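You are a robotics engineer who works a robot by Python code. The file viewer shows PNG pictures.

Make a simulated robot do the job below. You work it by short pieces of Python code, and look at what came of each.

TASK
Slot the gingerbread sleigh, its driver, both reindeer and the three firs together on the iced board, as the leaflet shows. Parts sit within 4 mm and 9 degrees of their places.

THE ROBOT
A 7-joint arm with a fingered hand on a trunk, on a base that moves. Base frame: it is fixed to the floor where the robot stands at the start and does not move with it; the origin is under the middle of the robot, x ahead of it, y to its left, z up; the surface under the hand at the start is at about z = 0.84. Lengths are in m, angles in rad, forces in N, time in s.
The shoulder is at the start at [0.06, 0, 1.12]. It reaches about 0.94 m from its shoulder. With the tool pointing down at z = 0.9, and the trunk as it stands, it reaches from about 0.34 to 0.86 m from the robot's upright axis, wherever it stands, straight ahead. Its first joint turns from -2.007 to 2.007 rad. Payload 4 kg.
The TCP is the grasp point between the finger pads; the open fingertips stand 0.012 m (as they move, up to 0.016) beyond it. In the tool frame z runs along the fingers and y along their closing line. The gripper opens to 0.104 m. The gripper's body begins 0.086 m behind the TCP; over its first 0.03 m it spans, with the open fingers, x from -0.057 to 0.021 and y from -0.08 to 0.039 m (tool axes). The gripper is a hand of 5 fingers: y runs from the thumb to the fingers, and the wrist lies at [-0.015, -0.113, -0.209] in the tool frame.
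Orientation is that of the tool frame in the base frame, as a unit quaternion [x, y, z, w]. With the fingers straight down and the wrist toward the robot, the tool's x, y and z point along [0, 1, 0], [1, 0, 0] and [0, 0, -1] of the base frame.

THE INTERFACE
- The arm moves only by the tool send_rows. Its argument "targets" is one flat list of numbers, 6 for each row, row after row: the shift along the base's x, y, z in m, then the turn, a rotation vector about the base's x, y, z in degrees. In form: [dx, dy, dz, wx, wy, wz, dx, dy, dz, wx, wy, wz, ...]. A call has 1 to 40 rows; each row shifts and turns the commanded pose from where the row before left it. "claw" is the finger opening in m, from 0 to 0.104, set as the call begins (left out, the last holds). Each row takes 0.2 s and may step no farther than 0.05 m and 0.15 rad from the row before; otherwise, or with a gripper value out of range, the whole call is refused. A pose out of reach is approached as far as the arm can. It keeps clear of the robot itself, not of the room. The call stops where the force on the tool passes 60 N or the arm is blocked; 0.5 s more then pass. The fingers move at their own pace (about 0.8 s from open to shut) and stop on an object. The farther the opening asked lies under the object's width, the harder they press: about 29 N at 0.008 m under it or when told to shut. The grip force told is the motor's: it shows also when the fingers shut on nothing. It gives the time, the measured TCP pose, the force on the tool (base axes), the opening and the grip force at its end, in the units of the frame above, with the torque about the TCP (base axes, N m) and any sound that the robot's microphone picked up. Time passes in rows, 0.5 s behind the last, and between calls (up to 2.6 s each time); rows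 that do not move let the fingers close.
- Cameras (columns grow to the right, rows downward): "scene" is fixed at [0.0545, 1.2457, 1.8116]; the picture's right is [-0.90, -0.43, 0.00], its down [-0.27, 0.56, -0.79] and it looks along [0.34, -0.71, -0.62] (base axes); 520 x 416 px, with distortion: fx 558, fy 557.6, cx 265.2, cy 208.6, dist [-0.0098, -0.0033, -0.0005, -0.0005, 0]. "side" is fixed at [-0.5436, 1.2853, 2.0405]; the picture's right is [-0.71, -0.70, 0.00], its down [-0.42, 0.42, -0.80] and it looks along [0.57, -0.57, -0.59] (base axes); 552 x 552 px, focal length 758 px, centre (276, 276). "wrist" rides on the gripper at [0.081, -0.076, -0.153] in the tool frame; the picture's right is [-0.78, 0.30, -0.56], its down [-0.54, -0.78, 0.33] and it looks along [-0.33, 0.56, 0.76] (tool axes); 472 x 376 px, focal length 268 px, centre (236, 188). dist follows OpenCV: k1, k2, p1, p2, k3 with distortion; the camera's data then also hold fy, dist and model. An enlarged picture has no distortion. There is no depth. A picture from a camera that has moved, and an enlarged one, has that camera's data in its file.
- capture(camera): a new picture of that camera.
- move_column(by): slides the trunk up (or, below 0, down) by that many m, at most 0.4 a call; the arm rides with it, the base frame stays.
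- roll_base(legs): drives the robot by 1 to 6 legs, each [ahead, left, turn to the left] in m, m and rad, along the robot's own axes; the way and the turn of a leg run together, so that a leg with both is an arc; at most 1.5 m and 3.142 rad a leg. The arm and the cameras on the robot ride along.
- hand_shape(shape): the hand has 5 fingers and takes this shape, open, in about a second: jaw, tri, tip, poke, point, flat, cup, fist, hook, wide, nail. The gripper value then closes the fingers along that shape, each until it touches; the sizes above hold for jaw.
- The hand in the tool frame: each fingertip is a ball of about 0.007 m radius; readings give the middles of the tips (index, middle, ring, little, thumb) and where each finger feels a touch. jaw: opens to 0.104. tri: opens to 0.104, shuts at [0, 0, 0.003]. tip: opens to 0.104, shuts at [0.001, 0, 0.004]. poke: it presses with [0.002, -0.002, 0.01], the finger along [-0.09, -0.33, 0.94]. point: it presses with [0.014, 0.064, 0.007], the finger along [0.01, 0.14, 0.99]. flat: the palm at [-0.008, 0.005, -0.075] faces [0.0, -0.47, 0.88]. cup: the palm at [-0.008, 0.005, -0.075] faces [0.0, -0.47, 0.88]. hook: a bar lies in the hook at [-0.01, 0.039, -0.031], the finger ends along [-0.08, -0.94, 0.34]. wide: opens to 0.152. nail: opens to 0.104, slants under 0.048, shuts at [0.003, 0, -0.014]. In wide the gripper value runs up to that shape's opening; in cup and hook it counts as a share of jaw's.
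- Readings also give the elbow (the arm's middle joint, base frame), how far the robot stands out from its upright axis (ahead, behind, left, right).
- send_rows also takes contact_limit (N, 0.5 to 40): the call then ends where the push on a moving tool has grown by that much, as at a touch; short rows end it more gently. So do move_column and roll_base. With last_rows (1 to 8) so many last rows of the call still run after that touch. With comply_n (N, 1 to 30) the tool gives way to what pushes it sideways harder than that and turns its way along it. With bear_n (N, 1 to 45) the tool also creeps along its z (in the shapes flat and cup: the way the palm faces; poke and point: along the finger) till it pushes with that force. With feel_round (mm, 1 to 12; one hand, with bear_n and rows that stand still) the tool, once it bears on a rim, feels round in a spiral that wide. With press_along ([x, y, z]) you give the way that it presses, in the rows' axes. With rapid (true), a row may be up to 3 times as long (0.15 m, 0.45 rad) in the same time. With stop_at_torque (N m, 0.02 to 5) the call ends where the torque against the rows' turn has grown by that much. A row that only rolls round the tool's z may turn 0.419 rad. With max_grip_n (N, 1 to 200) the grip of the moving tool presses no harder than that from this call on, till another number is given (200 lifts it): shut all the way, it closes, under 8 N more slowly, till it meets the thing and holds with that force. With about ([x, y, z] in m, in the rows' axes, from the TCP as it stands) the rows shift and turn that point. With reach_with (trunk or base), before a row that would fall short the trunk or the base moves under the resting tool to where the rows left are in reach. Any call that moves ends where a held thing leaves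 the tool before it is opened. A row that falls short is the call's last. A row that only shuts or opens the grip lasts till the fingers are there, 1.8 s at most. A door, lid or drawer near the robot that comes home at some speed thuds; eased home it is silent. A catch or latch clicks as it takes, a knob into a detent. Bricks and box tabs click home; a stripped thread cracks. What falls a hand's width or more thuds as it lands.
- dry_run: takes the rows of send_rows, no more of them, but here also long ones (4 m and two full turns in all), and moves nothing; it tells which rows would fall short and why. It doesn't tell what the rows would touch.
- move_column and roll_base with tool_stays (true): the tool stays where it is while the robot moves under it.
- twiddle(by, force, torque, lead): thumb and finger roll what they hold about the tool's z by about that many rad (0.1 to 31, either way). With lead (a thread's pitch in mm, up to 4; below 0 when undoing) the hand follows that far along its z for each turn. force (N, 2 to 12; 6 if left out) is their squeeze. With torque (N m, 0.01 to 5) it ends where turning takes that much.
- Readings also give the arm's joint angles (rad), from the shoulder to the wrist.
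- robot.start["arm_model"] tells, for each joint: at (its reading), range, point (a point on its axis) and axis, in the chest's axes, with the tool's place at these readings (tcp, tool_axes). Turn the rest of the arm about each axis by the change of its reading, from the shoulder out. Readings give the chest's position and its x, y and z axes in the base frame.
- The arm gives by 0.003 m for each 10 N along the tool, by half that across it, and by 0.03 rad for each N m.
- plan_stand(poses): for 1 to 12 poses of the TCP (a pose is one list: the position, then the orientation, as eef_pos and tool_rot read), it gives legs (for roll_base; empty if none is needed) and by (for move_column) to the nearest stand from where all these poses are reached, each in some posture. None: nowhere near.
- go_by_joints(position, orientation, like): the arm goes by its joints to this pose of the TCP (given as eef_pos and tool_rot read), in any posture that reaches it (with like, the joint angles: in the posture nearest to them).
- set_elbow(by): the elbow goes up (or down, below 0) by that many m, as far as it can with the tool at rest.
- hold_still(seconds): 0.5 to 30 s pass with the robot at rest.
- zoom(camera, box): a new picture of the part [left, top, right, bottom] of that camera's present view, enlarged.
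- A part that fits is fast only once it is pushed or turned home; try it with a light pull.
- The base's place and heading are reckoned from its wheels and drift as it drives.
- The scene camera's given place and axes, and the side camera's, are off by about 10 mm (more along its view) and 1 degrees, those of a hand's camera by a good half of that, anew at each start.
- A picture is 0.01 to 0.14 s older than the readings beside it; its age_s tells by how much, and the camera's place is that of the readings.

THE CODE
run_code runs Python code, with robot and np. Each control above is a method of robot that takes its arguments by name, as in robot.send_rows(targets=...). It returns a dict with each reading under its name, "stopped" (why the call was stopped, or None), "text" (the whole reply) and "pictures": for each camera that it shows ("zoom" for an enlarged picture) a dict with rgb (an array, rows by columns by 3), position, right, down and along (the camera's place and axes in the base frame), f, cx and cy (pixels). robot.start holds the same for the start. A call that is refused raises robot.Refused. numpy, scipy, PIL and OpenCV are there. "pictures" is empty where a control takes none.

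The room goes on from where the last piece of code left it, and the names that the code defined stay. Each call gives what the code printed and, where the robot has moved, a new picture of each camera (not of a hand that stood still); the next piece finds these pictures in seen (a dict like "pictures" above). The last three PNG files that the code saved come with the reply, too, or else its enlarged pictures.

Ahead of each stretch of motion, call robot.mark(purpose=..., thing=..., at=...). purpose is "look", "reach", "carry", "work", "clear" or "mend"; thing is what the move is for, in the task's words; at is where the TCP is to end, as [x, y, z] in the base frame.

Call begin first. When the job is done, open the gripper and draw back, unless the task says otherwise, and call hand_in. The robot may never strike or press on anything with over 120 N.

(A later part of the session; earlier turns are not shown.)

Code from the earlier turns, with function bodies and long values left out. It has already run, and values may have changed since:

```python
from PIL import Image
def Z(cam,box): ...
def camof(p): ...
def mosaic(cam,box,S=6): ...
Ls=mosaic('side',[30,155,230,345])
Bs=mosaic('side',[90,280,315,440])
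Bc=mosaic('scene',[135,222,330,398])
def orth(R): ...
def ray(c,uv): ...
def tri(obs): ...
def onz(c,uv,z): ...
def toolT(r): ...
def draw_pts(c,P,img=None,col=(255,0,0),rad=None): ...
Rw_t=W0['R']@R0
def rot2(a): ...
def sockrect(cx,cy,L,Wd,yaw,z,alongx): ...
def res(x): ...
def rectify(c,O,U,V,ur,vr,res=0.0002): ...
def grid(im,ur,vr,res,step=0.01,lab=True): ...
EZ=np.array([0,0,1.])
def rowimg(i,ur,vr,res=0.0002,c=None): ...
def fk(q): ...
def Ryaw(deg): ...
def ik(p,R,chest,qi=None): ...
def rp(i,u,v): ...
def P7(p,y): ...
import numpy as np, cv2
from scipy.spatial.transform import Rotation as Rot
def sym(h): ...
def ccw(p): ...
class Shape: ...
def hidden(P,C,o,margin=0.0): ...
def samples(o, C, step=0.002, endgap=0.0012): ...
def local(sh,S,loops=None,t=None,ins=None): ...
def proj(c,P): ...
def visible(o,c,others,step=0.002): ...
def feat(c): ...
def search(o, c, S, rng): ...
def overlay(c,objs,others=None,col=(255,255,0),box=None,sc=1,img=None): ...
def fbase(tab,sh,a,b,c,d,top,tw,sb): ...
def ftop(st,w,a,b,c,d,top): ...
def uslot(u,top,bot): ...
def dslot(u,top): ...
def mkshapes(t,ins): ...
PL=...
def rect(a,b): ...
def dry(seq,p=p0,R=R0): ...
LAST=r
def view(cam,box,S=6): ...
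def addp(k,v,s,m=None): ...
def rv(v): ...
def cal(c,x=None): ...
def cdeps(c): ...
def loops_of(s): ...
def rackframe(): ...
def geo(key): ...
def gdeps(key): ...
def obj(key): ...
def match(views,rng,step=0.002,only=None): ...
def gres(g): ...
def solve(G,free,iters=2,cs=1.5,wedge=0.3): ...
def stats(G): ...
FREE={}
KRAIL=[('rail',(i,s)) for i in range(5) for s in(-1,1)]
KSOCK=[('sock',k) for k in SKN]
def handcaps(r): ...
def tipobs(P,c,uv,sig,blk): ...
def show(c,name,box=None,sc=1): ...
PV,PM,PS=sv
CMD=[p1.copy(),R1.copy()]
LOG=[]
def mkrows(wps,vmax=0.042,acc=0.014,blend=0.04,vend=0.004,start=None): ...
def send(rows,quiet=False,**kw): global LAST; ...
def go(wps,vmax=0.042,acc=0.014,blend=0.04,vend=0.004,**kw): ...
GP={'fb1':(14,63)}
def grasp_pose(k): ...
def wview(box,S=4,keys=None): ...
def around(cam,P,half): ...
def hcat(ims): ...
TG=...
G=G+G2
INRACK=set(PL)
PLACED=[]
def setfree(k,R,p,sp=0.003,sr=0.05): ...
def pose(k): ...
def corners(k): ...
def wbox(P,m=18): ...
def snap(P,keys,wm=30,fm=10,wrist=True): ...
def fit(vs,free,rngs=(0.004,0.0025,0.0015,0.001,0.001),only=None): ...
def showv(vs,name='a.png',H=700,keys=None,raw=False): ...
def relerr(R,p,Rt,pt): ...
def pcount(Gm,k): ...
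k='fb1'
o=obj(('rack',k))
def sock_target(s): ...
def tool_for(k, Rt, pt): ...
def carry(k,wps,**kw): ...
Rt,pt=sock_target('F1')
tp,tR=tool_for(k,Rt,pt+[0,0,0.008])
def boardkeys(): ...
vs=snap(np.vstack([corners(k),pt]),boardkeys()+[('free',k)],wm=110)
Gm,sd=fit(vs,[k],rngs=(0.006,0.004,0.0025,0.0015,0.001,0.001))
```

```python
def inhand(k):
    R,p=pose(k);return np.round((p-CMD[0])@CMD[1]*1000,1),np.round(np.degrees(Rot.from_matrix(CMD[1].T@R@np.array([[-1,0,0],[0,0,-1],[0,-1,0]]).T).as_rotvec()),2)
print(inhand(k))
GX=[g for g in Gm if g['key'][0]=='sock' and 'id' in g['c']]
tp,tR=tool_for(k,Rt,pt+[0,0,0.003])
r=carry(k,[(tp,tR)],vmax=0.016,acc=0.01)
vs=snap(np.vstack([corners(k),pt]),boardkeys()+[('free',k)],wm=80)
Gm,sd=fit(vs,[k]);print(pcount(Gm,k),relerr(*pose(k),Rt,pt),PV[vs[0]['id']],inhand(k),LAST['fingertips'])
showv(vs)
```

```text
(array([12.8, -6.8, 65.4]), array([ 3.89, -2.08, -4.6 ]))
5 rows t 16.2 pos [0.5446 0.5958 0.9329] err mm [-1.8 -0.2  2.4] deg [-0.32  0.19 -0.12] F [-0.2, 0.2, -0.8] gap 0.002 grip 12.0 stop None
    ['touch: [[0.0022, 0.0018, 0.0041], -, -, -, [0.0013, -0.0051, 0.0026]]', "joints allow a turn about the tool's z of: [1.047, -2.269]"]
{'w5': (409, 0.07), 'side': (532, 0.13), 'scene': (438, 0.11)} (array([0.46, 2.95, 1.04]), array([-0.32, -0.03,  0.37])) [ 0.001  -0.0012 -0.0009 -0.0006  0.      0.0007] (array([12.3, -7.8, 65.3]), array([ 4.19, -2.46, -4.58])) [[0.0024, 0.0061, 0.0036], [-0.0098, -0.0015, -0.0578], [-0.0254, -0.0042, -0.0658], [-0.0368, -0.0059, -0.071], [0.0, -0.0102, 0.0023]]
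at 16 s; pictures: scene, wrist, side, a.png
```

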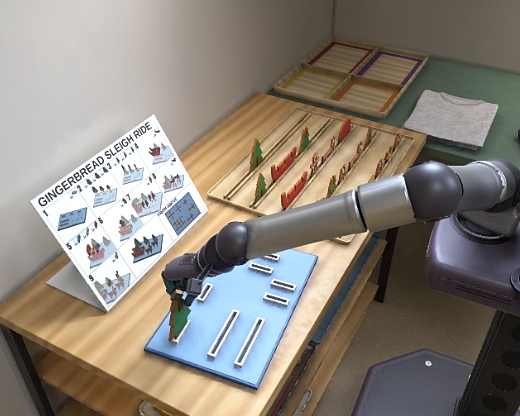

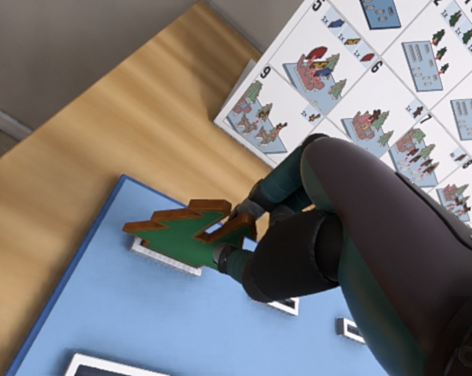

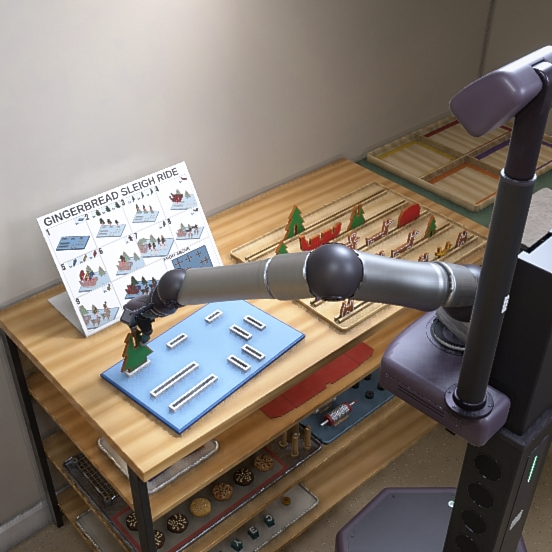

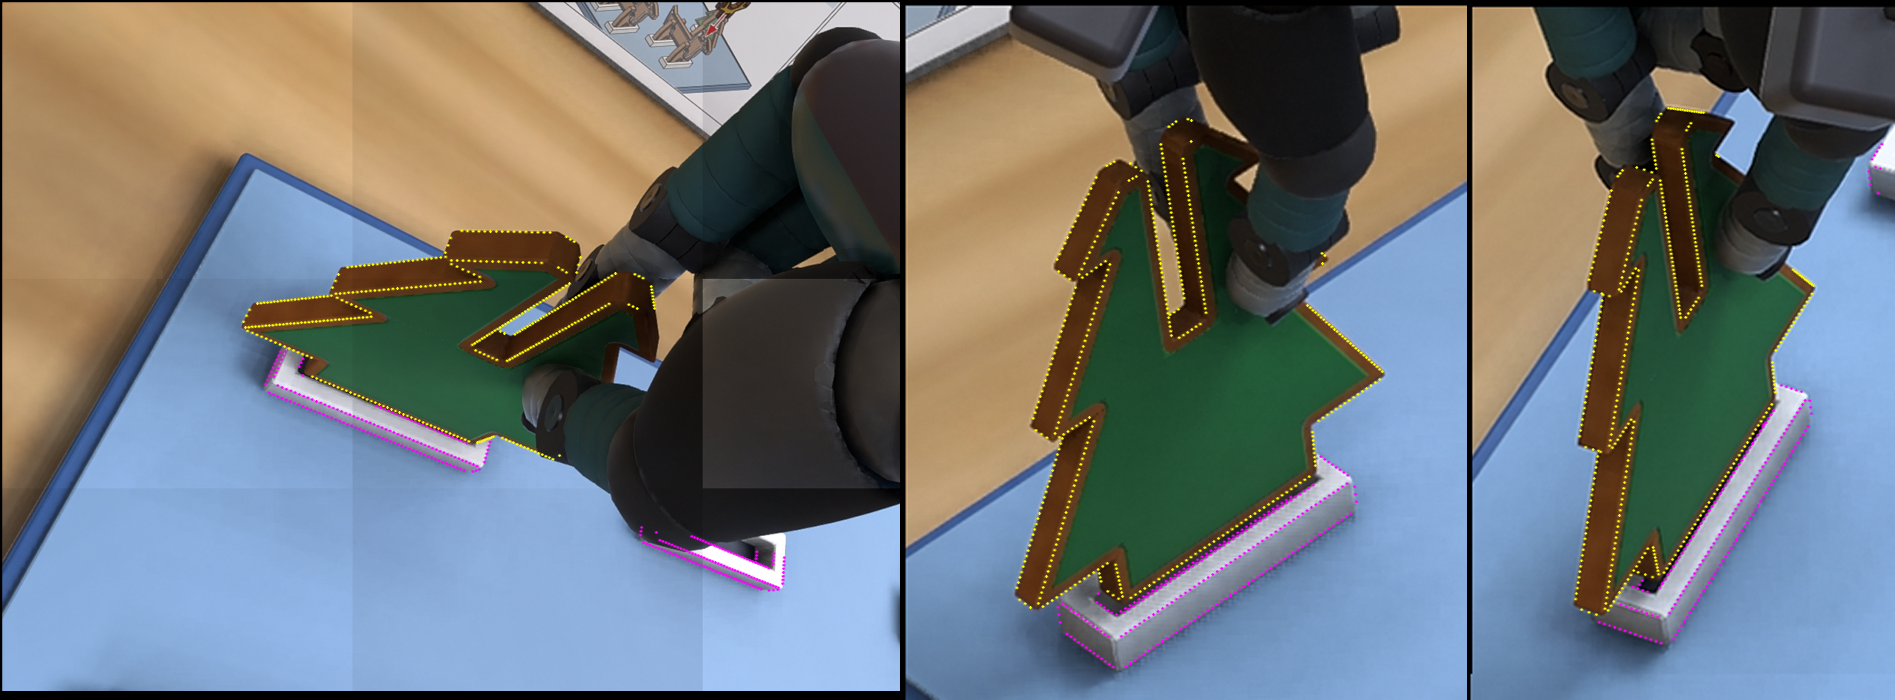

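```python
def insert(k,Rt,pt,h0,depth,limit=4,step=0.003,**kw):
    # Rt,pt: pose at the mouth; go to h0 above it, then down by depth below it
    tp,tR=tool_for(k,Rt,pt+[0,0,h0]);R,p=pose(k);c0=[CMD[0].copy(),CMD[1].copy()]
    d=tp-CMD[0];w=np.degrees(Rot.from_matrix(tR@CMD[1].T).as_rotvec());n1=max(1,int(np.ceil(max(np.linalg.norm(d)/0.004,np.linalg.norm(w)/2))))
    rows=[np.r_[d,w]/n1]*n1;n=int(np.ceil((h0+depth)/step));rows+=[[0,0,-(h0+depth)/n,0,0,0]]*n
    e0=toolT(LAST)[0]-CMD[0]
    r=send(rows,contact_limit=limit,**kw);D=tR@c0[1].T
    setfree(k,D@R,(CMD[0]-(e0 if r['stopped'] else 0))+D@(p-c0[0]));return r
GX+=[g for g in Gm if g['key'][0]=='sock' and 'id' in g['c']]
r=insert(k,Rt,pt,0.002,0.012)
vs=snap(np.vstack([corners(k),pt]),boardkeys()+[('free',k)],wm=80)
Gm,sd=fit(vs,[k]);print(pcount(Gm,k),relerr(*pose(k),Rt,pt),PV[vs[0]['id']],inhand(k),LAST['fingertips'])
showv(vs)
```

```text
6 rows t 17.7 pos [0.5461 0.5956 0.9196] err mm [-0.9 -0.5  4.1] deg [ 0.03  0.07 -0.12] F [0.1, 0.2, 2.7] gap 0.002 grip 12.0 stop None
    ['touch: [[0.0022, 0.0019, 0.0036], -, -, -, [0.0007, -0.0055, 0.003]]', "joints allow a turn about the tool's z of: [1.047, -2.269]"]
{'w6': (358, 0.06), 'side': (448, 0.11), 'scene': (366, 0.09)} (array([-0.19, -9.05, -0.32]), array([-0.06,  0.08,  0.01])) [ 0.0007 -0.0002 -0.0007 -0.      0.0001 -0.0004] (array([12.6, -7.3, 62.4]), array([ 4.25, -2.46, -4.66])) [[0.0024, 0.0061, 0.0036], [-0.0098, -0.0015, -0.0578], [-0.0254, -0.0042, -0.0658], [-0.0368, -0.0059, -0.071], [0.0, -0.0102, 0.0023]]
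at 18 s; pictures: scene, wrist, side, a.png
```

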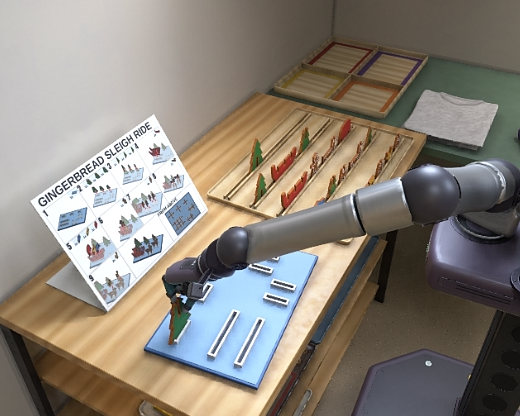

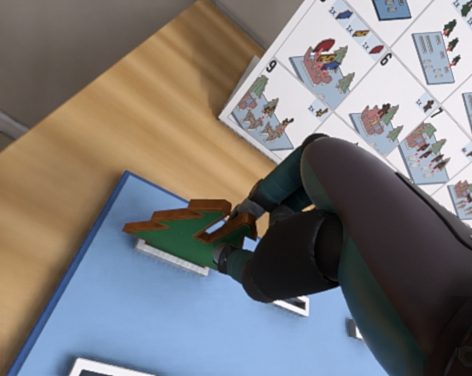

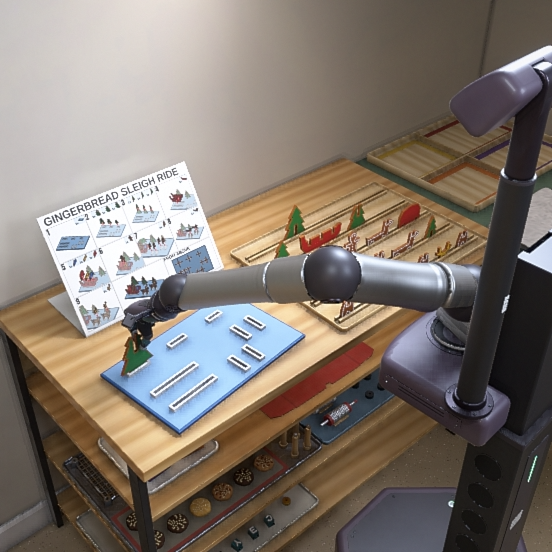

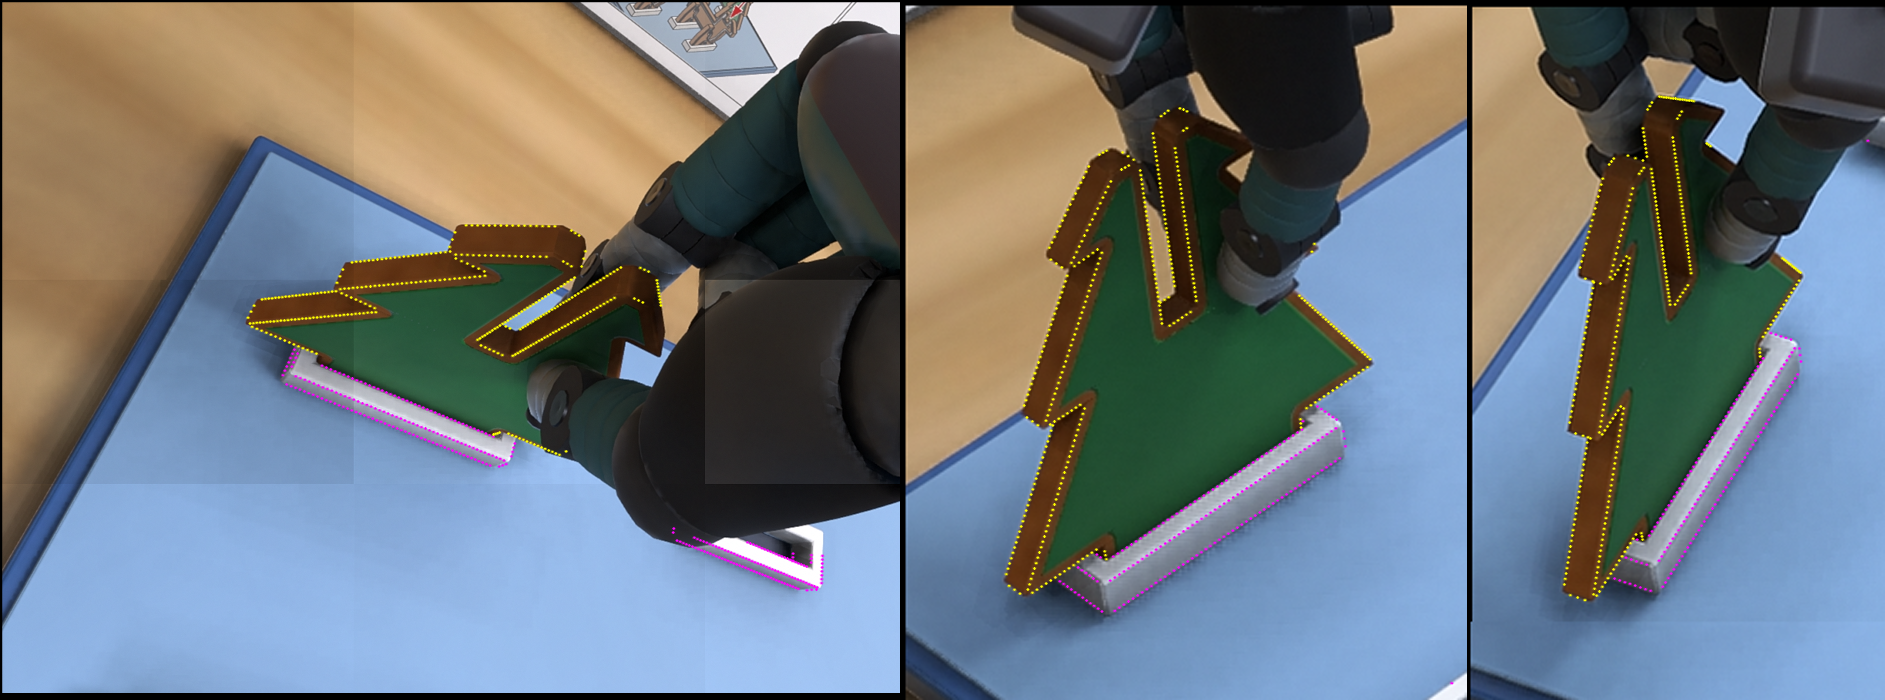

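```python
robot.mark(purpose='work',thing='large fir, lower half',at=[float(a) for a in CMD[0]])
r=send([[0,0,-0.001,0,0,0]]*3+[[0]*6]*2,contact_limit=7)
vs=snap(np.vstack([corners(k),pt]),boardkeys()+[('free',k)],wm=80)
Gm,sd=fit(vs,[k]);print(pcount(Gm,k),relerr(*pose(k),Rt,pt),PV[vs[0]['id']],inhand(k),LAST['fingertips'])
```

```text
5 rows t 18.8 pos [0.5474 0.596  0.9178] err mm [ 0.4 -0.1  5.3] deg [ 0.11  0.15 -0.12] F [-1.6, -1.7, 8.9] gap 0.0023 grip 12.6 stop None
    ['mean force: [-0.8, -0.94, 8.6]', 'touch: [[0.0024, 0.003, 0.0035], -, -, -, [0.0005, -0.0051, 0.0032]]', "joints allow a turn about the tool's z of: [1.047, -2.269]"]
{'w7': (355, 0.06), 'side': (444, 0.11), 'scene': (370, 0.09)} (array([-0.18, -9.07, -0.39]), array([-0.62,  0.12, -0.01])) [ 0.0001  0.0001 -0.0003 -0.0003 -0.0009  0.0009] (array([12.7, -7.1, 59.4]), array([ 4.81, -2.47, -4.69])) [[0.0024, 0.0061, 0.0036], [-0.0098, -0.0015, -0.0578], [-0.0254, -0.0042, -0.0658], [-0.0368, -0.0059, -0.071], [0.0, -0.0102, 0.0023]]
at 19 s; pictures: scene, wrist, side, 187_zoom.png, 188_zoom.png, 189_zoom.png
```

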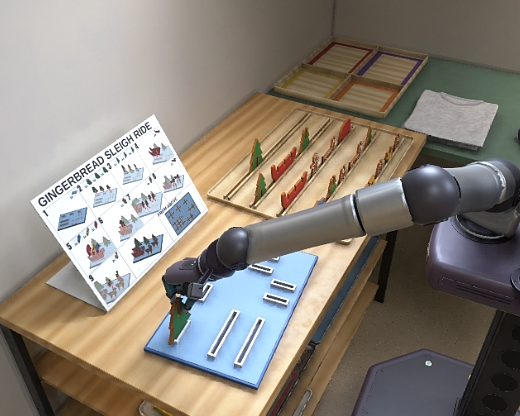

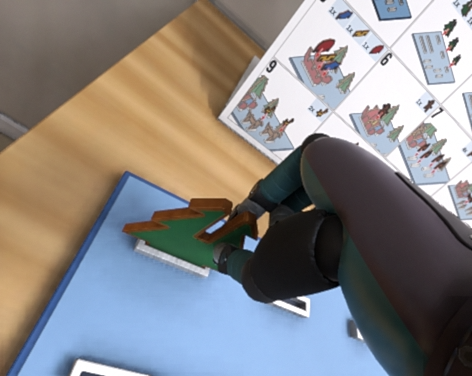

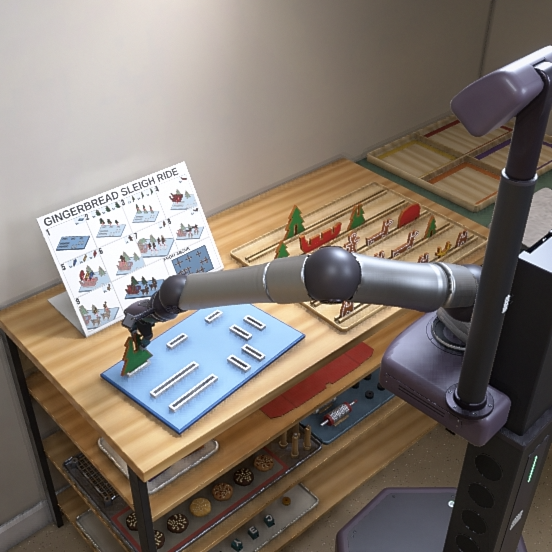

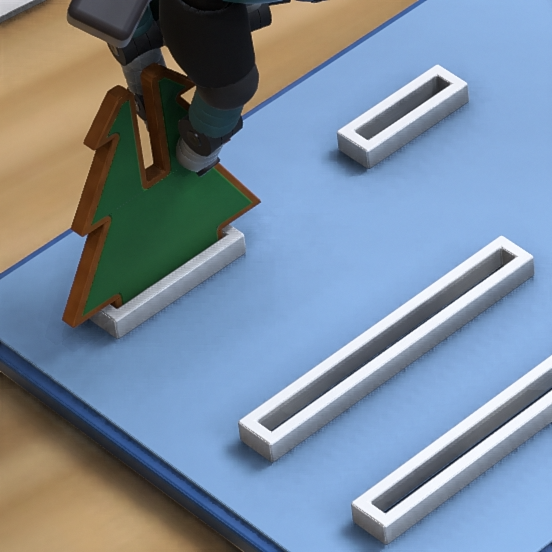

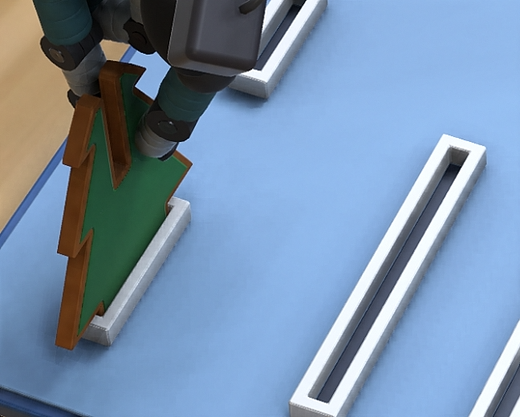

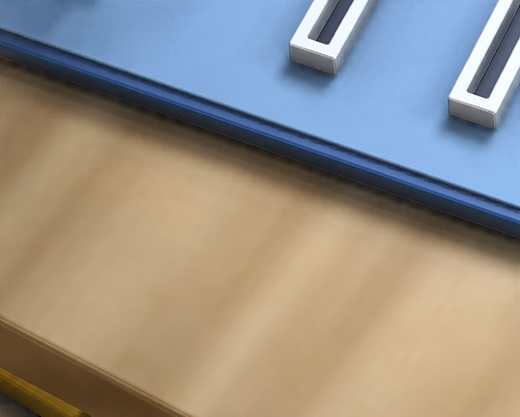

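```python
GX+=[g for g in Gm if g['key'][0]=='sock' and 'id' in g['c']]
sd=solve(G+TG+GX,[j for j in PV if j not in FREE],3,cs=2)
for j in ('side','scene','wrist','w1','w2','w4','w5','w7','rack','board'): print(j,PV[j])
MN=np.array([[-1,0,0],[0,0,-1],[0,-1,0.]])
QH=Rot.from_rotvec(np.radians([4.0,0,-4.5])).as_matrix();GRK=np.array([0.0005,-0.002,0.0033]);GBD=np.array([0.0005,-0.0028,0.0015])
GP.update(fb2=(13,51),fb3=(12.5,42.5))
def grasp_pose(k,tilt=0):
    o=obj(('rack',k));u,v=GP[k];c=o['p']+o['R']@np.array([u,v,0])/1000
    R=np.c_[rackframe()[2],EZ,-rackframe()[1]]@rv([0,0,np.radians(tilt)])@MN.T@QH.T;return c-R@GRK,R
NAMES={'fb1':'large fir, lower half','fb2':'middle fir, lower half','fb3':'small fir, lower half','ft1':'large fir, upper half','ft2':'middle fir, upper half','ft3':'small fir, upper half','sideA':'sleigh side','sideB':'sleigh side','yel':'sleigh seat','blue':'sleigh front','red':'sleigh back','drv':'driver','legA':'reindeer legs','legB':'reindeer legs','legC':'reindeer legs','legD':'reindeer legs','bodyA':'reindeer body','bodyB':'reindeer body','antA':'reindeer antlers','antB':'reindeer antlers'}
def fl(p): return [round(float(a),4) for a in p]
def release(k,claw,rise,unload=0.0):
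    robot.mark(purpose='clear',thing=NAMES[k],at=fl(CMD[0]+[0,0,rise]))
    if unload>0: send([[0,0,unload,0,0,0]])
    r=send([[0]*6],claw=claw)
    if k not in PLACED: PLACED.append(k)
    return r
def fetch(k,rise,zt,claw=0.034,tilt=0,via=[],grip=12,above=0.07):
    gp,gR=grasp_pose(k,tilt);robot.mark(purpose='reach',thing=NAMES[k],at=fl(gp))
    w=[(np.r_[CMD[0][:2],max(zt,CMD[0][2]+rise)],CMD[1],max(0.015,zt-CMD[0][2]-rise))]+via+[(np.r_[gp[:2],max(zt,gp[2]+above)],gR,0.035),(gp,gR)]
    r=go(w,claw=claw)
    if r['stopped']: return r
    r=send([[0]*6],claw=0.0,max_grip_n=grip)
    o=obj(('rack',k));INRACK.discard(k);setfree(k,o['R'],o['p']);return r
def check(ks,cams=('side','scene'),name='a.png',rngs=(0.004,0.0025,0.0015,0.001,0.001),H=600,wrist=False):
    for j in ks: setfree(j,*pose(j),sr=0.1)
    vs=snap(np.vstack([corners(j) for j in ks]),boardkeys(),wrist=wrist)
    Gm,sd=fit(vs,ks,rngs)
    for j in ks: print(j,pcount(Gm,j),relerr(*pose(j),*TGT[j]))
    showv(vs,name,H);return vs
TGT={}
def mk_targets():
    for j,s in (('fb1','F1'),('fb2','F2'),('fb3','F3')):
        R_,p_=sock_target(s);TGT[j]=(R_,p_-[0,0,0.009])
mk_targets()
release('fb1',0.034,0.06,unload=0.005)
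fetch('fb2',0.055,1.01)
check(['fb1']);
```

```text
side [-0.001   0.0011 -0.001   0.0019 -0.0078  0.0017]
scene [-0.0028 -0.0043  0.0008  0.0066 -0.0158 -0.0056]
wrist [ 0.0042  0.      0.0052 -0.004   0.0034  0.004 ]
w1 [ 0.0001  0.0002  0.0003 -0.0014 -0.0002 -0.0003]
w2 [-0.0002  0.0005  0.0004  0.001   0.0002 -0.0009]
w4 [ 0.0005 -0.0008  0.      0.0004 -0.0013  0.0006]
w5 [ 0.0002 -0.0005 -0.0005  0.0002  0.0002  0.0004]
w7 [-0.0004  0.0007  0.0001  0.0004  0.0005  0.0005]
rack [ 0.6803  0.1408  0.8441 -0.0632  0.0851  0.0057  0.0101  0.0086  0.5593]
board [0.4695 0.461  0.0564 0.8623 0.0048 0.0081 0.0084]
1 rows t 19.3 pos [0.5446 0.5962 0.9186] err mm [-2.4  0.1  1.1] deg [ 0.03  0.07 -0.12] F [0.0, -0.4, 2.9] gap 0.0023 grip 12.3 stop None
    ['touch: [[0.0019, 0.001, 0.0042], -, -, -, [0.0008, -0.0041, 0.0033]]', "joints allow a turn about the tool's z of: [1.047, -2.269]"]
1 rows t 21.0 pos [0.5445 0.5962 0.9181] err mm [-2.5  0.1  0.6] deg [-0.05  0.15 -0.13] F [0.1, -0.7, -0.7] gap 0.0356 grip 0.0 stop None
    ['mean force: [-0.01, -0.09, 0.71]', "joints allow a turn about the tool's z of: [1.047, -2.269]"]
27 rows t 27.9 pos [ 0.5741 -0.2081  0.9001] err mm [-0.9 -2.2  1.6] deg [-0.28 -0.12 -0.16] F [-0.3, 1.0, 0.2] gap 0.0356 grip 0.1 stop None
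    ["joints allow a turn about the tool's z of: [2.269, -1.222]"]
1 rows t 30.2 pos [ 0.5737 -0.2085  0.8999] err mm [-1.3 -2.6  1.4] deg [-0.28 -0.12 -0.16] F [-0.3, 0.3, 0.3] gap 0.002 grip 12.0 stop None
    ['mean force: [0.17, 0.0, -0.02]', 'touch: [[0.0008, 0.0009, 0.0035], -, -, -, [0.0, -0.0055, 0.0025]]', "joints allow a turn about the tool's z of: [2.269, -1.222]"]
fb1 {'side': (554, 0.09), 'scene': (468, 0.07)} (array([-0.13, -0.1 , -0.4 ]), array([0.06, 0.1 , 0.03]))
at 30 s; pictures: scene, wrist, side, a.png
```

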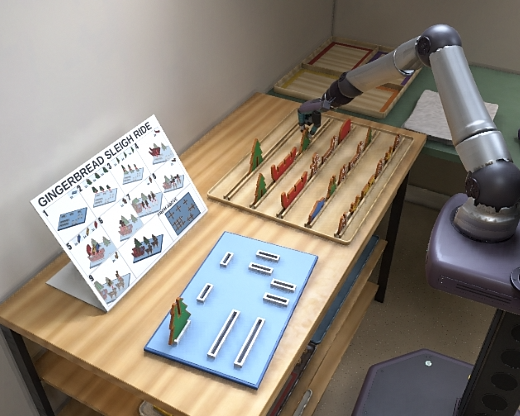

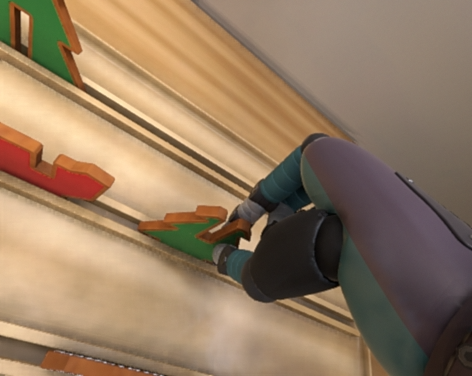

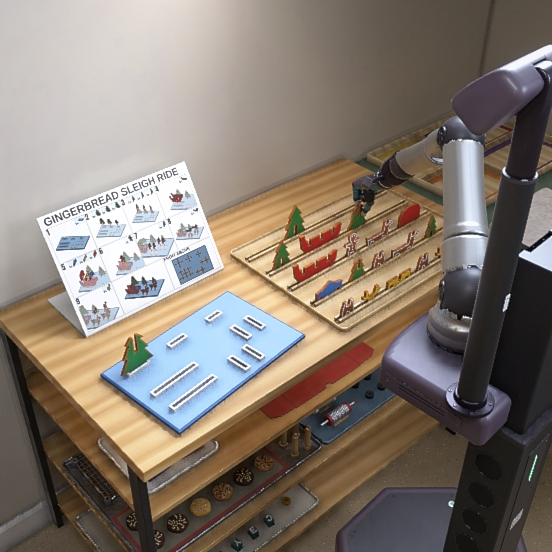

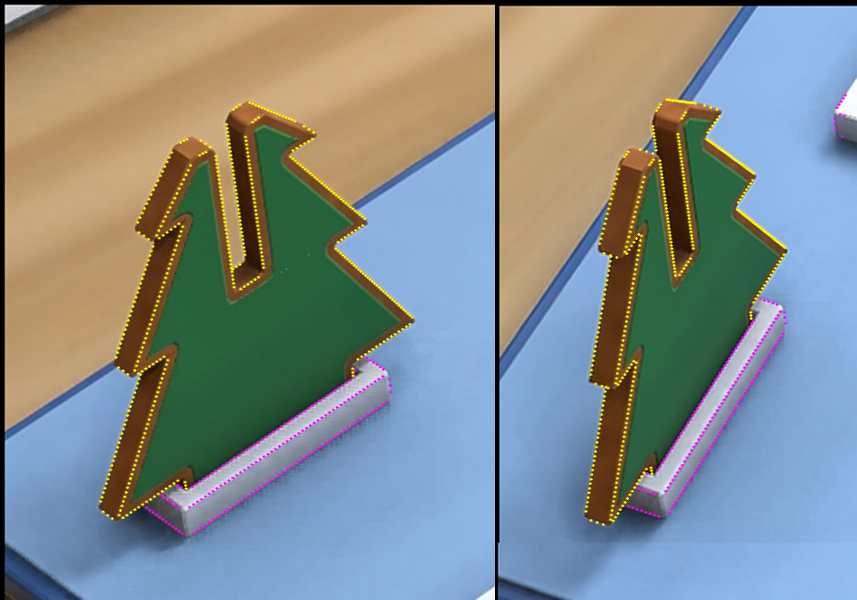

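```python
def inrack_measure(k,showit=False):
    o=obj(('rack',k));vs=snap(corners(k),KRAIL+[('rack',j) for j in INRACK]+[('free',k)])
    Gm,sd=fit(vs,[k]);print('at rack',pcount(Gm,k),relerr(*pose(k),o['R'],o['p']),inhand(k))
    if showit: showv(vs,'b.png',500)
    return vs
EB=np.array([-0.0015,0,0.002])
def bring(k,Rt,pt,h,zlift,zover,via=[],drop=0.04):
    e=toolT(LAST)[0]-CMD[0]
    R,p=pose(k);setfree(k,R,p-e)
    tp,tR=tool_for(k,Rt,pt+[0,0,h]);tp=tp-EB
    robot.mark(purpose='carry',thing=NAMES[k],at=fl(tp-[0,0,h+0.01]))
    w=[(CMD[0]+[0,0,zlift],CMD[1],zlift-0.02)]+via+[(tp+[0,0,zover],tR,min(drop,zover-0.012)),(tp,tR)]
    r=carry(k,w);R,p=pose(k);setfree(k,R,p+toolT(r)[0]-CMD[0]);return r
def hover(k,Rt,pt,extra=[],wm=70,rngs=(0.005,0.003,0.002,0.0015,0.001,0.001),H=600):
    global vs,Gm
    P=np.vstack([corners(k),pt]+[corners(j) for j in extra])
    for j in extra: setfree(j,*pose(j),sp=0.001,sr=0.02)
    vs=snap(P,boardkeys()+([('free',k)] if k not in PLACED else []),wm=wm)
    Gm,sd=fit(vs,[k]+extra,rngs);print(k,pcount(Gm,k),'ERR',relerr(*pose(k),Rt,pt),'sd',np.round(sd[k]*([1000]*3+[57.3]*3),2),'view',np.round(PV[vs[0]['id']]*1000,1),'inhand',inhand(k))
    for j in extra: print('   ',j,pcount(Gm,j),relerr(*pose(j),*TGT[j]))
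    showv(vs,'a.png',H)
k='fb2';inrack_measure(k)
Rt,pt=sock_target('F2')
bring(k,Rt,pt,0.005,0.125,0.085,via=[(np.array([0.56,0.15,1.025]),CMD[1],0.15)])
hover(k,Rt,pt)
```

```text
at rack {'w8': (272, 0.07), 'side': (308, 0.1), 'scene': (252, 0.1)} (array([0.68, 0.6 , 0.51]), array([1.26, 0.03, 1.01])) (array([12.6, -7. , 53.5]), array([ 2.7 , -0.96, -4.57]))
24 rows t 36.3 pos [0.5527 0.4755 0.9214] err mm [-2.2 -0.2  1.2] deg [0.02 0.16 0.04] F [0.2, 1.2, -0.2] gap 0.0015 grip 12.7 stop None
    ['touch: [[0.0013, 0.0008, 0.0035], -, -, -, [0.0006, -0.0064, 0.0033]]', "joints allow a turn about the tool's z of: [1.92, -2.793]"]
fb2 {'w9': (337, 0.06), 'side': (409, 0.14), 'scene': (294, 0.14)} ERR (array([1.56, 4.09, 0.44]), array([-1.27,  0.32,  0.29])) sd [0.06 0.08 0.1  0.07 0.06 0.08] view [-0.   0.7 -1.6 -0.2  2.2 -0. ] inhand (array([13.7, -8. , 53.8]), array([ 3.96, -1.29, -4.89]))
at 36 s; pictures: scene, wrist, side, a.png
```

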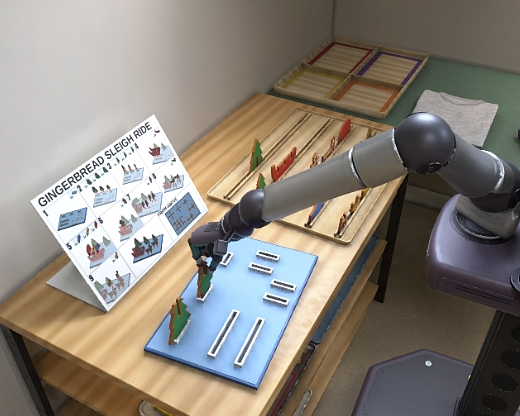

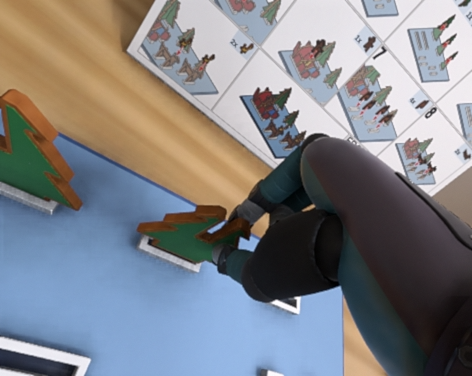

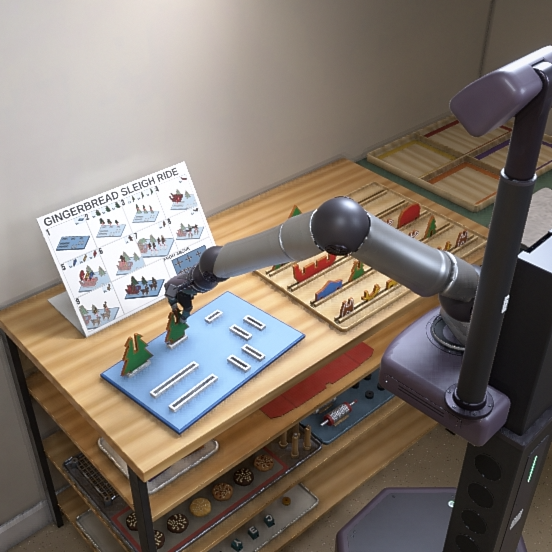

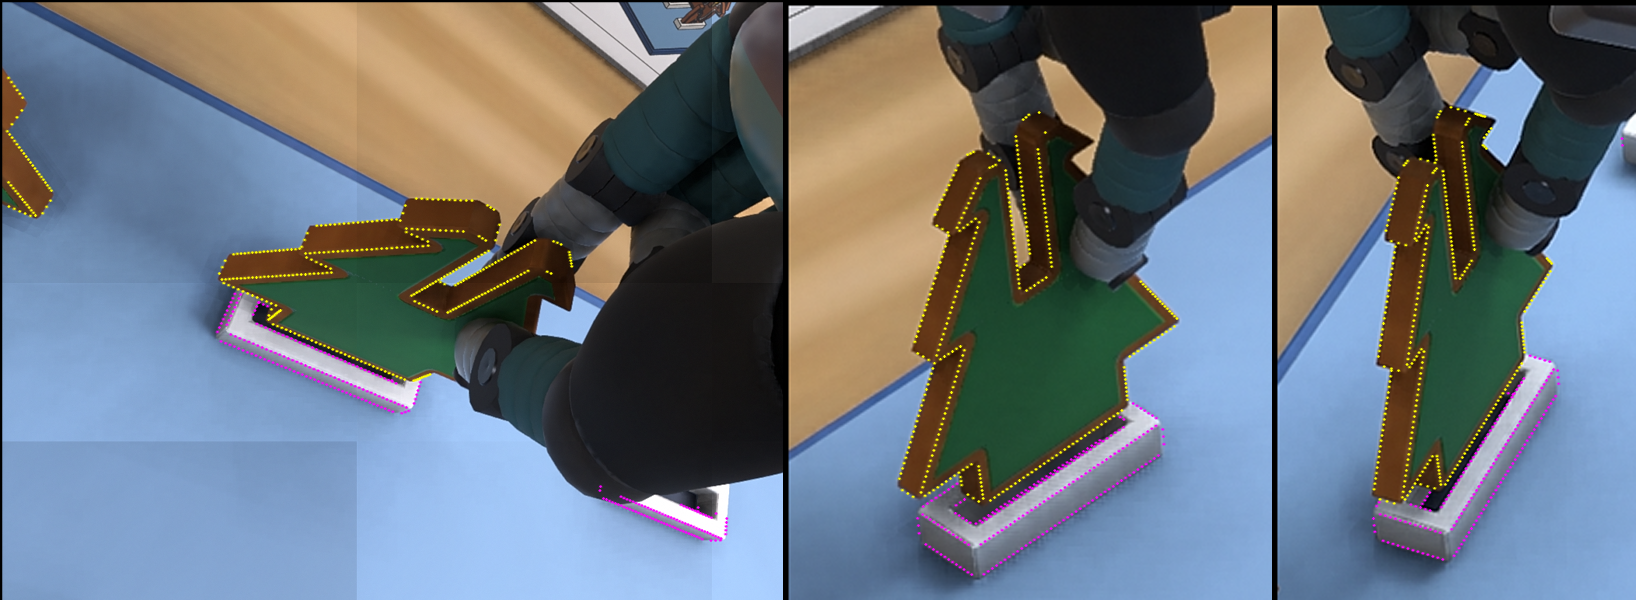

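```python
b0=PV['board'].copy()
Bs2=view('side',[90,280,315,440]);Bc2=view('scene',[135,222,330,398])
for c in (Bs2,Bc2): c['keys']=boardkeys()+[('free',k)];c['caps']=handcaps(LAST)
for VV in ([Bs,Bc],[Bs2,Bc2],[Bs2],[Bc2],vs[1:]):
    addp('board',b0,[.003,.003,.01,1e-6,1e-6,1e-6,1e-6])
    Gb,sd=fit(VV,['board'],(0.0015,0.001,0.001),only=KSOCK);print((PV['board']-b0)[:3]*1000,stats(Gb))
PV['board'][:]=b0
showv(vs[1:],'a.png',H=800,raw=False)
```

```text
[-0.0038 -0.0043 -0.0158] {'side': (2225, 0.06), 'scene': (2162, 0.04)}
[-0.0057  0.0054  0.0862] {'side': (1741, 0.05), 'scene': (1788, 0.04)}
[ 0.0003 -0.0034  0.096 ] {'side': (1742, 0.05)}
[-0.0104  0.0163  0.076 ] {'scene': (1787, 0.04)}
[0.0829 0.0235 0.6636] {'side': (91, 0.23), 'scene': (87, 0.06)}
at 36 s; pictures: a.png
```

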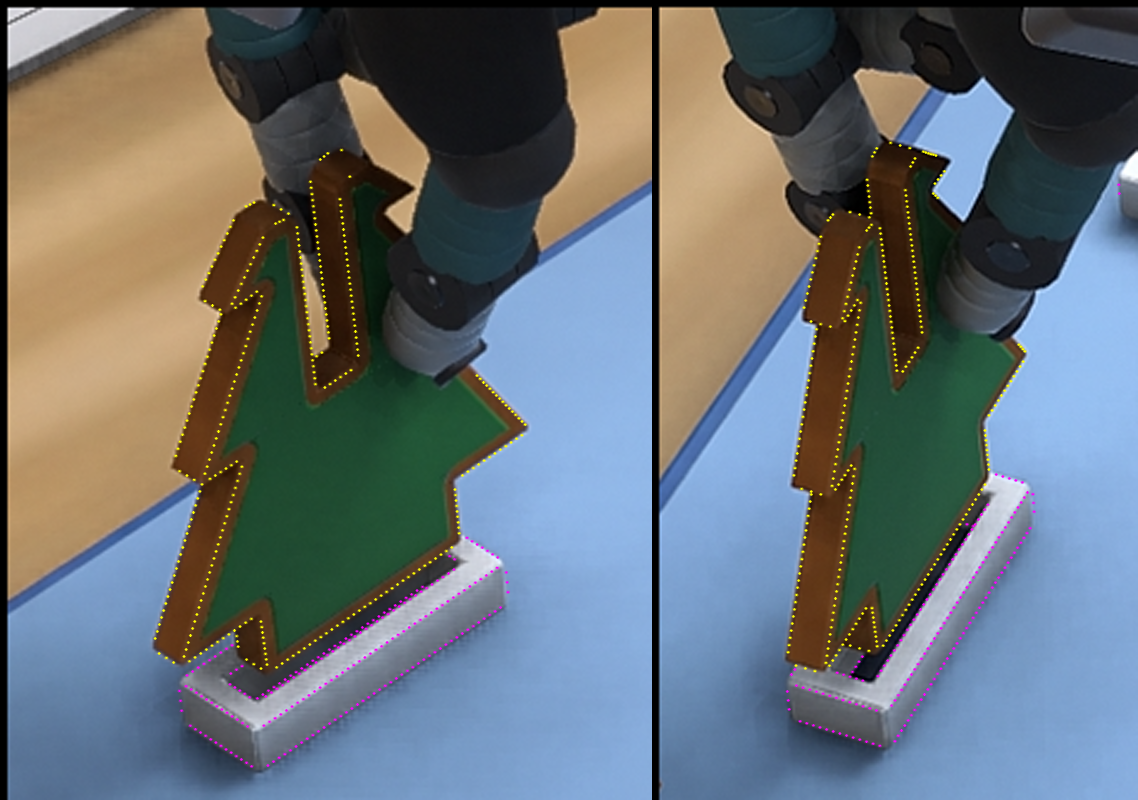

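```python
addp('board',b0,[.02,.02,.05,.02,.001,.001,.002])
r=insert(k,Rt,pt,0.0025,0.0105)
hover(k,*TGT[k])
```

```text
6 rows t 38.3 pos [0.5516 0.4755 0.9106] err mm [-2.4 -1.4  5. ] deg [-0.43  0.35  0.11] F [0.6, 0.0, 1.1] gap 0.0015 grip 12.0 stop stopped in row 6: the force on the tool changed by as much as was asked; the commanded pose now lies on the row's line, as far along as the tool got
    ['touch: [[0.0021, 0.0009, 0.0037], -, -, -, [0.0005, -0.0065, 0.0027]]', "joints allow a turn about the tool's z of: [1.92, -2.793]", "stopped in row 6: the force on the tool changed by as much as was asked; the commanded pose now lies on the row's line, as far along as the tool got"]
fb2 {'w10': (128, 0.3), 'side': (134, 0.44), 'scene': (111, 0.36)} ERR (array([-5.12,  4.78,  2.69]), array([-3.17,  2.08, -7.48])) sd [0.15 0.3  0.23 0.28 0.12 0.2 ] view [ 0.9 -0.3 -1.2  0.4 -0.1 -1. ] inhand (array([20.5, -8.2, 52.5]), array([ 7.08,  6.53, -6.59]))
at 38 s; pictures: scene, wrist, side, a.png
```

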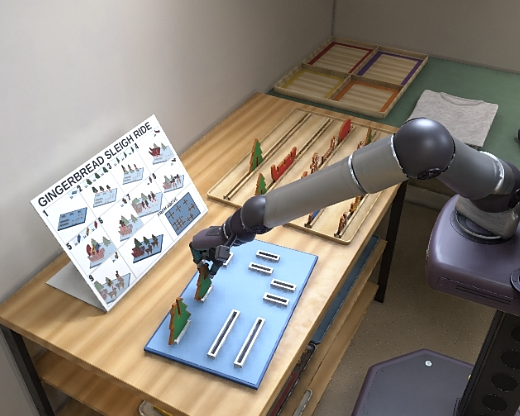

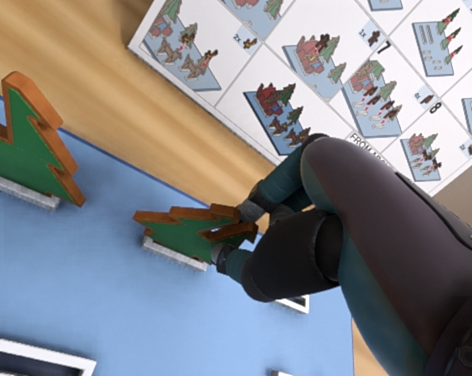

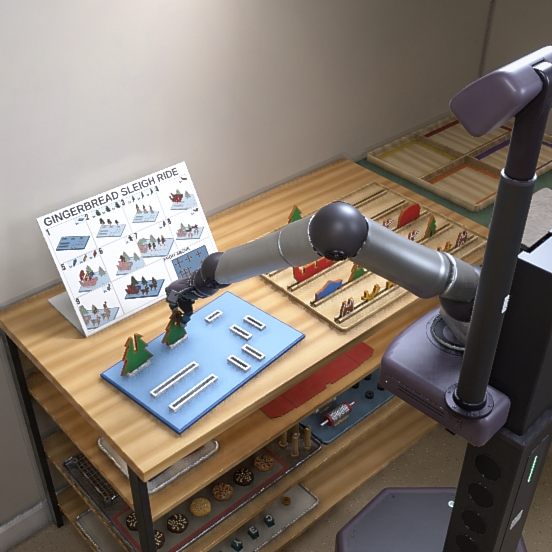

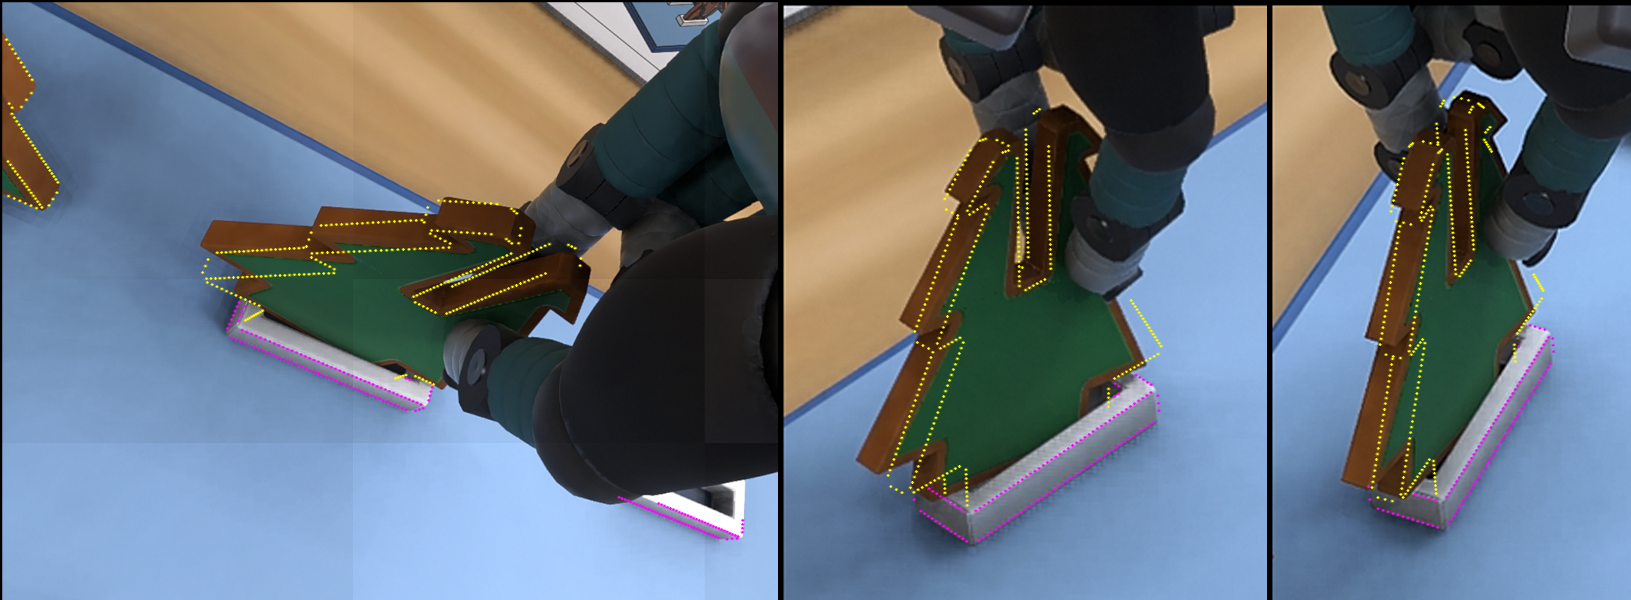

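```python
def gripworld(k): R,p=pose(k);return p+R@np.array([*GP[k],0])/1000
def multistart(k,vs,angles,R0_=None,g=None):
    R,p=pose(k) if R0_ is None else R0_
    gl=np.array([*GP[k],0])/1000;g=p+R@gl if g is None else g;best=None
    for a in angles:
        Rn=R@rv([0,0,np.radians(a)]);setfree(k,Rn,g-Rn@gl,sr=0.1)
        for c in vs:
            if 'id' in c: PV[c['id']][:]=0
        Gm,sd=fit(vs,[k],(0.004,0.0025,0.0015,0.001,0.001))
        sc=sum((np.abs(gres(g_))<1.5).sum() for g_ in Gm if g_['key']==('free',k))
        if best is None or sc>best[0]: best=(sc,a,pose(k),[PV[c['id']].copy() for c in vs if 'id' in c])
    setfree(k,*best[2])
    for c,v in zip([c for c in vs if 'id' in c],best[3]): PV[c['id']][:]=v
    Gm,sd=fit(vs,[k],(0.001,0.001));print('best',best[:2],pcount(Gm,k));return Gm
gw=gripworld(k)
Gm=multistart(k,vs,[-12,-16,-20],R0_=TGT[k],g=gw)
print(relerr(*pose(k),Rt,pt),inhand(k),np.round((corners(k)[[0,-1]]-pt)@Rt*1000,2))
print(LOG[-2][0],LOG[-1][0]);print(LOG[-2][2]);print(LOG[-1][2])
showv(vs)
```

```text
best (np.int64(875), -12) {'w10': (315, 0.08), 'side': (365, 0.15), 'scene': (286, 0.1)}
(array([-10.4 ,  -1.62,  -0.32]), array([ -0.12,  -1.76, -12.41])) (array([26.1, -5.5, 50.1]), array([ 4.2 , 11.46, -2.6 ])) [[  9.72  -6.04   0.31]
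 [-30.52   2.81  -0.95]]
[0.5549 0.4757 0.9202] [0.554  0.4769 0.9056]
clock: 36.3
eef_pos: [0.5527, 0.4755, 0.9214]
tool_rot: [0.715, 0.699, 0.022, 0.009]
ft_force: [0.2, 1.2, -0.2]
ft_torque: [0.02, -0.01, -0.02]
finger_gap: 0.0015
grip_force: 12.7
shape: tip
fingertips: [[0.0021, 0.0051, 0.0044], [-0.009, -0.0018, -0.0591], [-0.0247, -0.0038, -0.065], [-0.0369, -0.0047, -0.0694], [0.0014, -0.0106, 0.0028]]
touch: [[0.0013, 0.0008, 0.0035], -, -, -, [0.0006, -0.0064, 0.0033]]
joint angles: [-1.065, 0.934, -0.705, 1.515, 0.346, 0.286, 0.48]
elbow: [0.146, 0.4127, 1.3304]
joints allow a turn about the tool's z of: [1.92, -2.793]
trunk travel left (down, up): [-0.7, 0.29]
robot x, y, heading: [-0.0496, 0.1674, 0.0]
stands out: [0.642, 0.276, 0.344, 0.276]
chest position: [-0.0481, 0.1709, 1.1202]
chest axes: [[1.0, -0.0008, -0.0014], [0.0008, 1.0, -0.002], [0.0014, 0.002, 1.0]]
clock: 38.3
eef_pos: [0.5516, 0.4755, 0.9106]
tool_rot: [0.716, 0.697, 0.028, 0.016]
ft_force: [0.6, 0.0, 1.1]
ft_torque: [0.01, 0.0, 0.0]
finger_gap: 0.0015
grip_force: 12.0
shape: tip
fingertips: [[0.0021, 0.0051, 0.0044], [-0.009, -0.0018, -0.0591], [-0.0247, -0.0038, -0.065], [-0.0369, -0.0047, -0.0694], [0.0014, -0.0106, 0.0028]]
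touch: [[0.0021, 0.0009, 0.0037], -, -, -, [0.0005, -0.0065, 0.0027]]
joint angles: [-1.08, 0.956, -0.71, 1.529, 0.353, 0.244, 0.501]
elbow: [0.1448, 0.4217, 1.323]
joints allow a turn about the tool's z of: [1.92, -2.793]
trunk travel left (down, up): [-0.7, 0.29]
robot x, y, heading: [-0.0496, 0.1674, 0.0]
stands out: [0.64, 0.276, 0.345, 0.276]
chest position: [-0.0483, 0.1709, 1.1202]
chest axes: [[1.0, -0.0006, -0.0013], [0.0006, 1.0, -0.002], [0.0013, 0.002, 1.0]]
stopped in row 6: the force on the tool changed by as much as was asked; the commanded pose now lies on the row's line, as far along as the tool got
at 38 s; pictures: a.png
```

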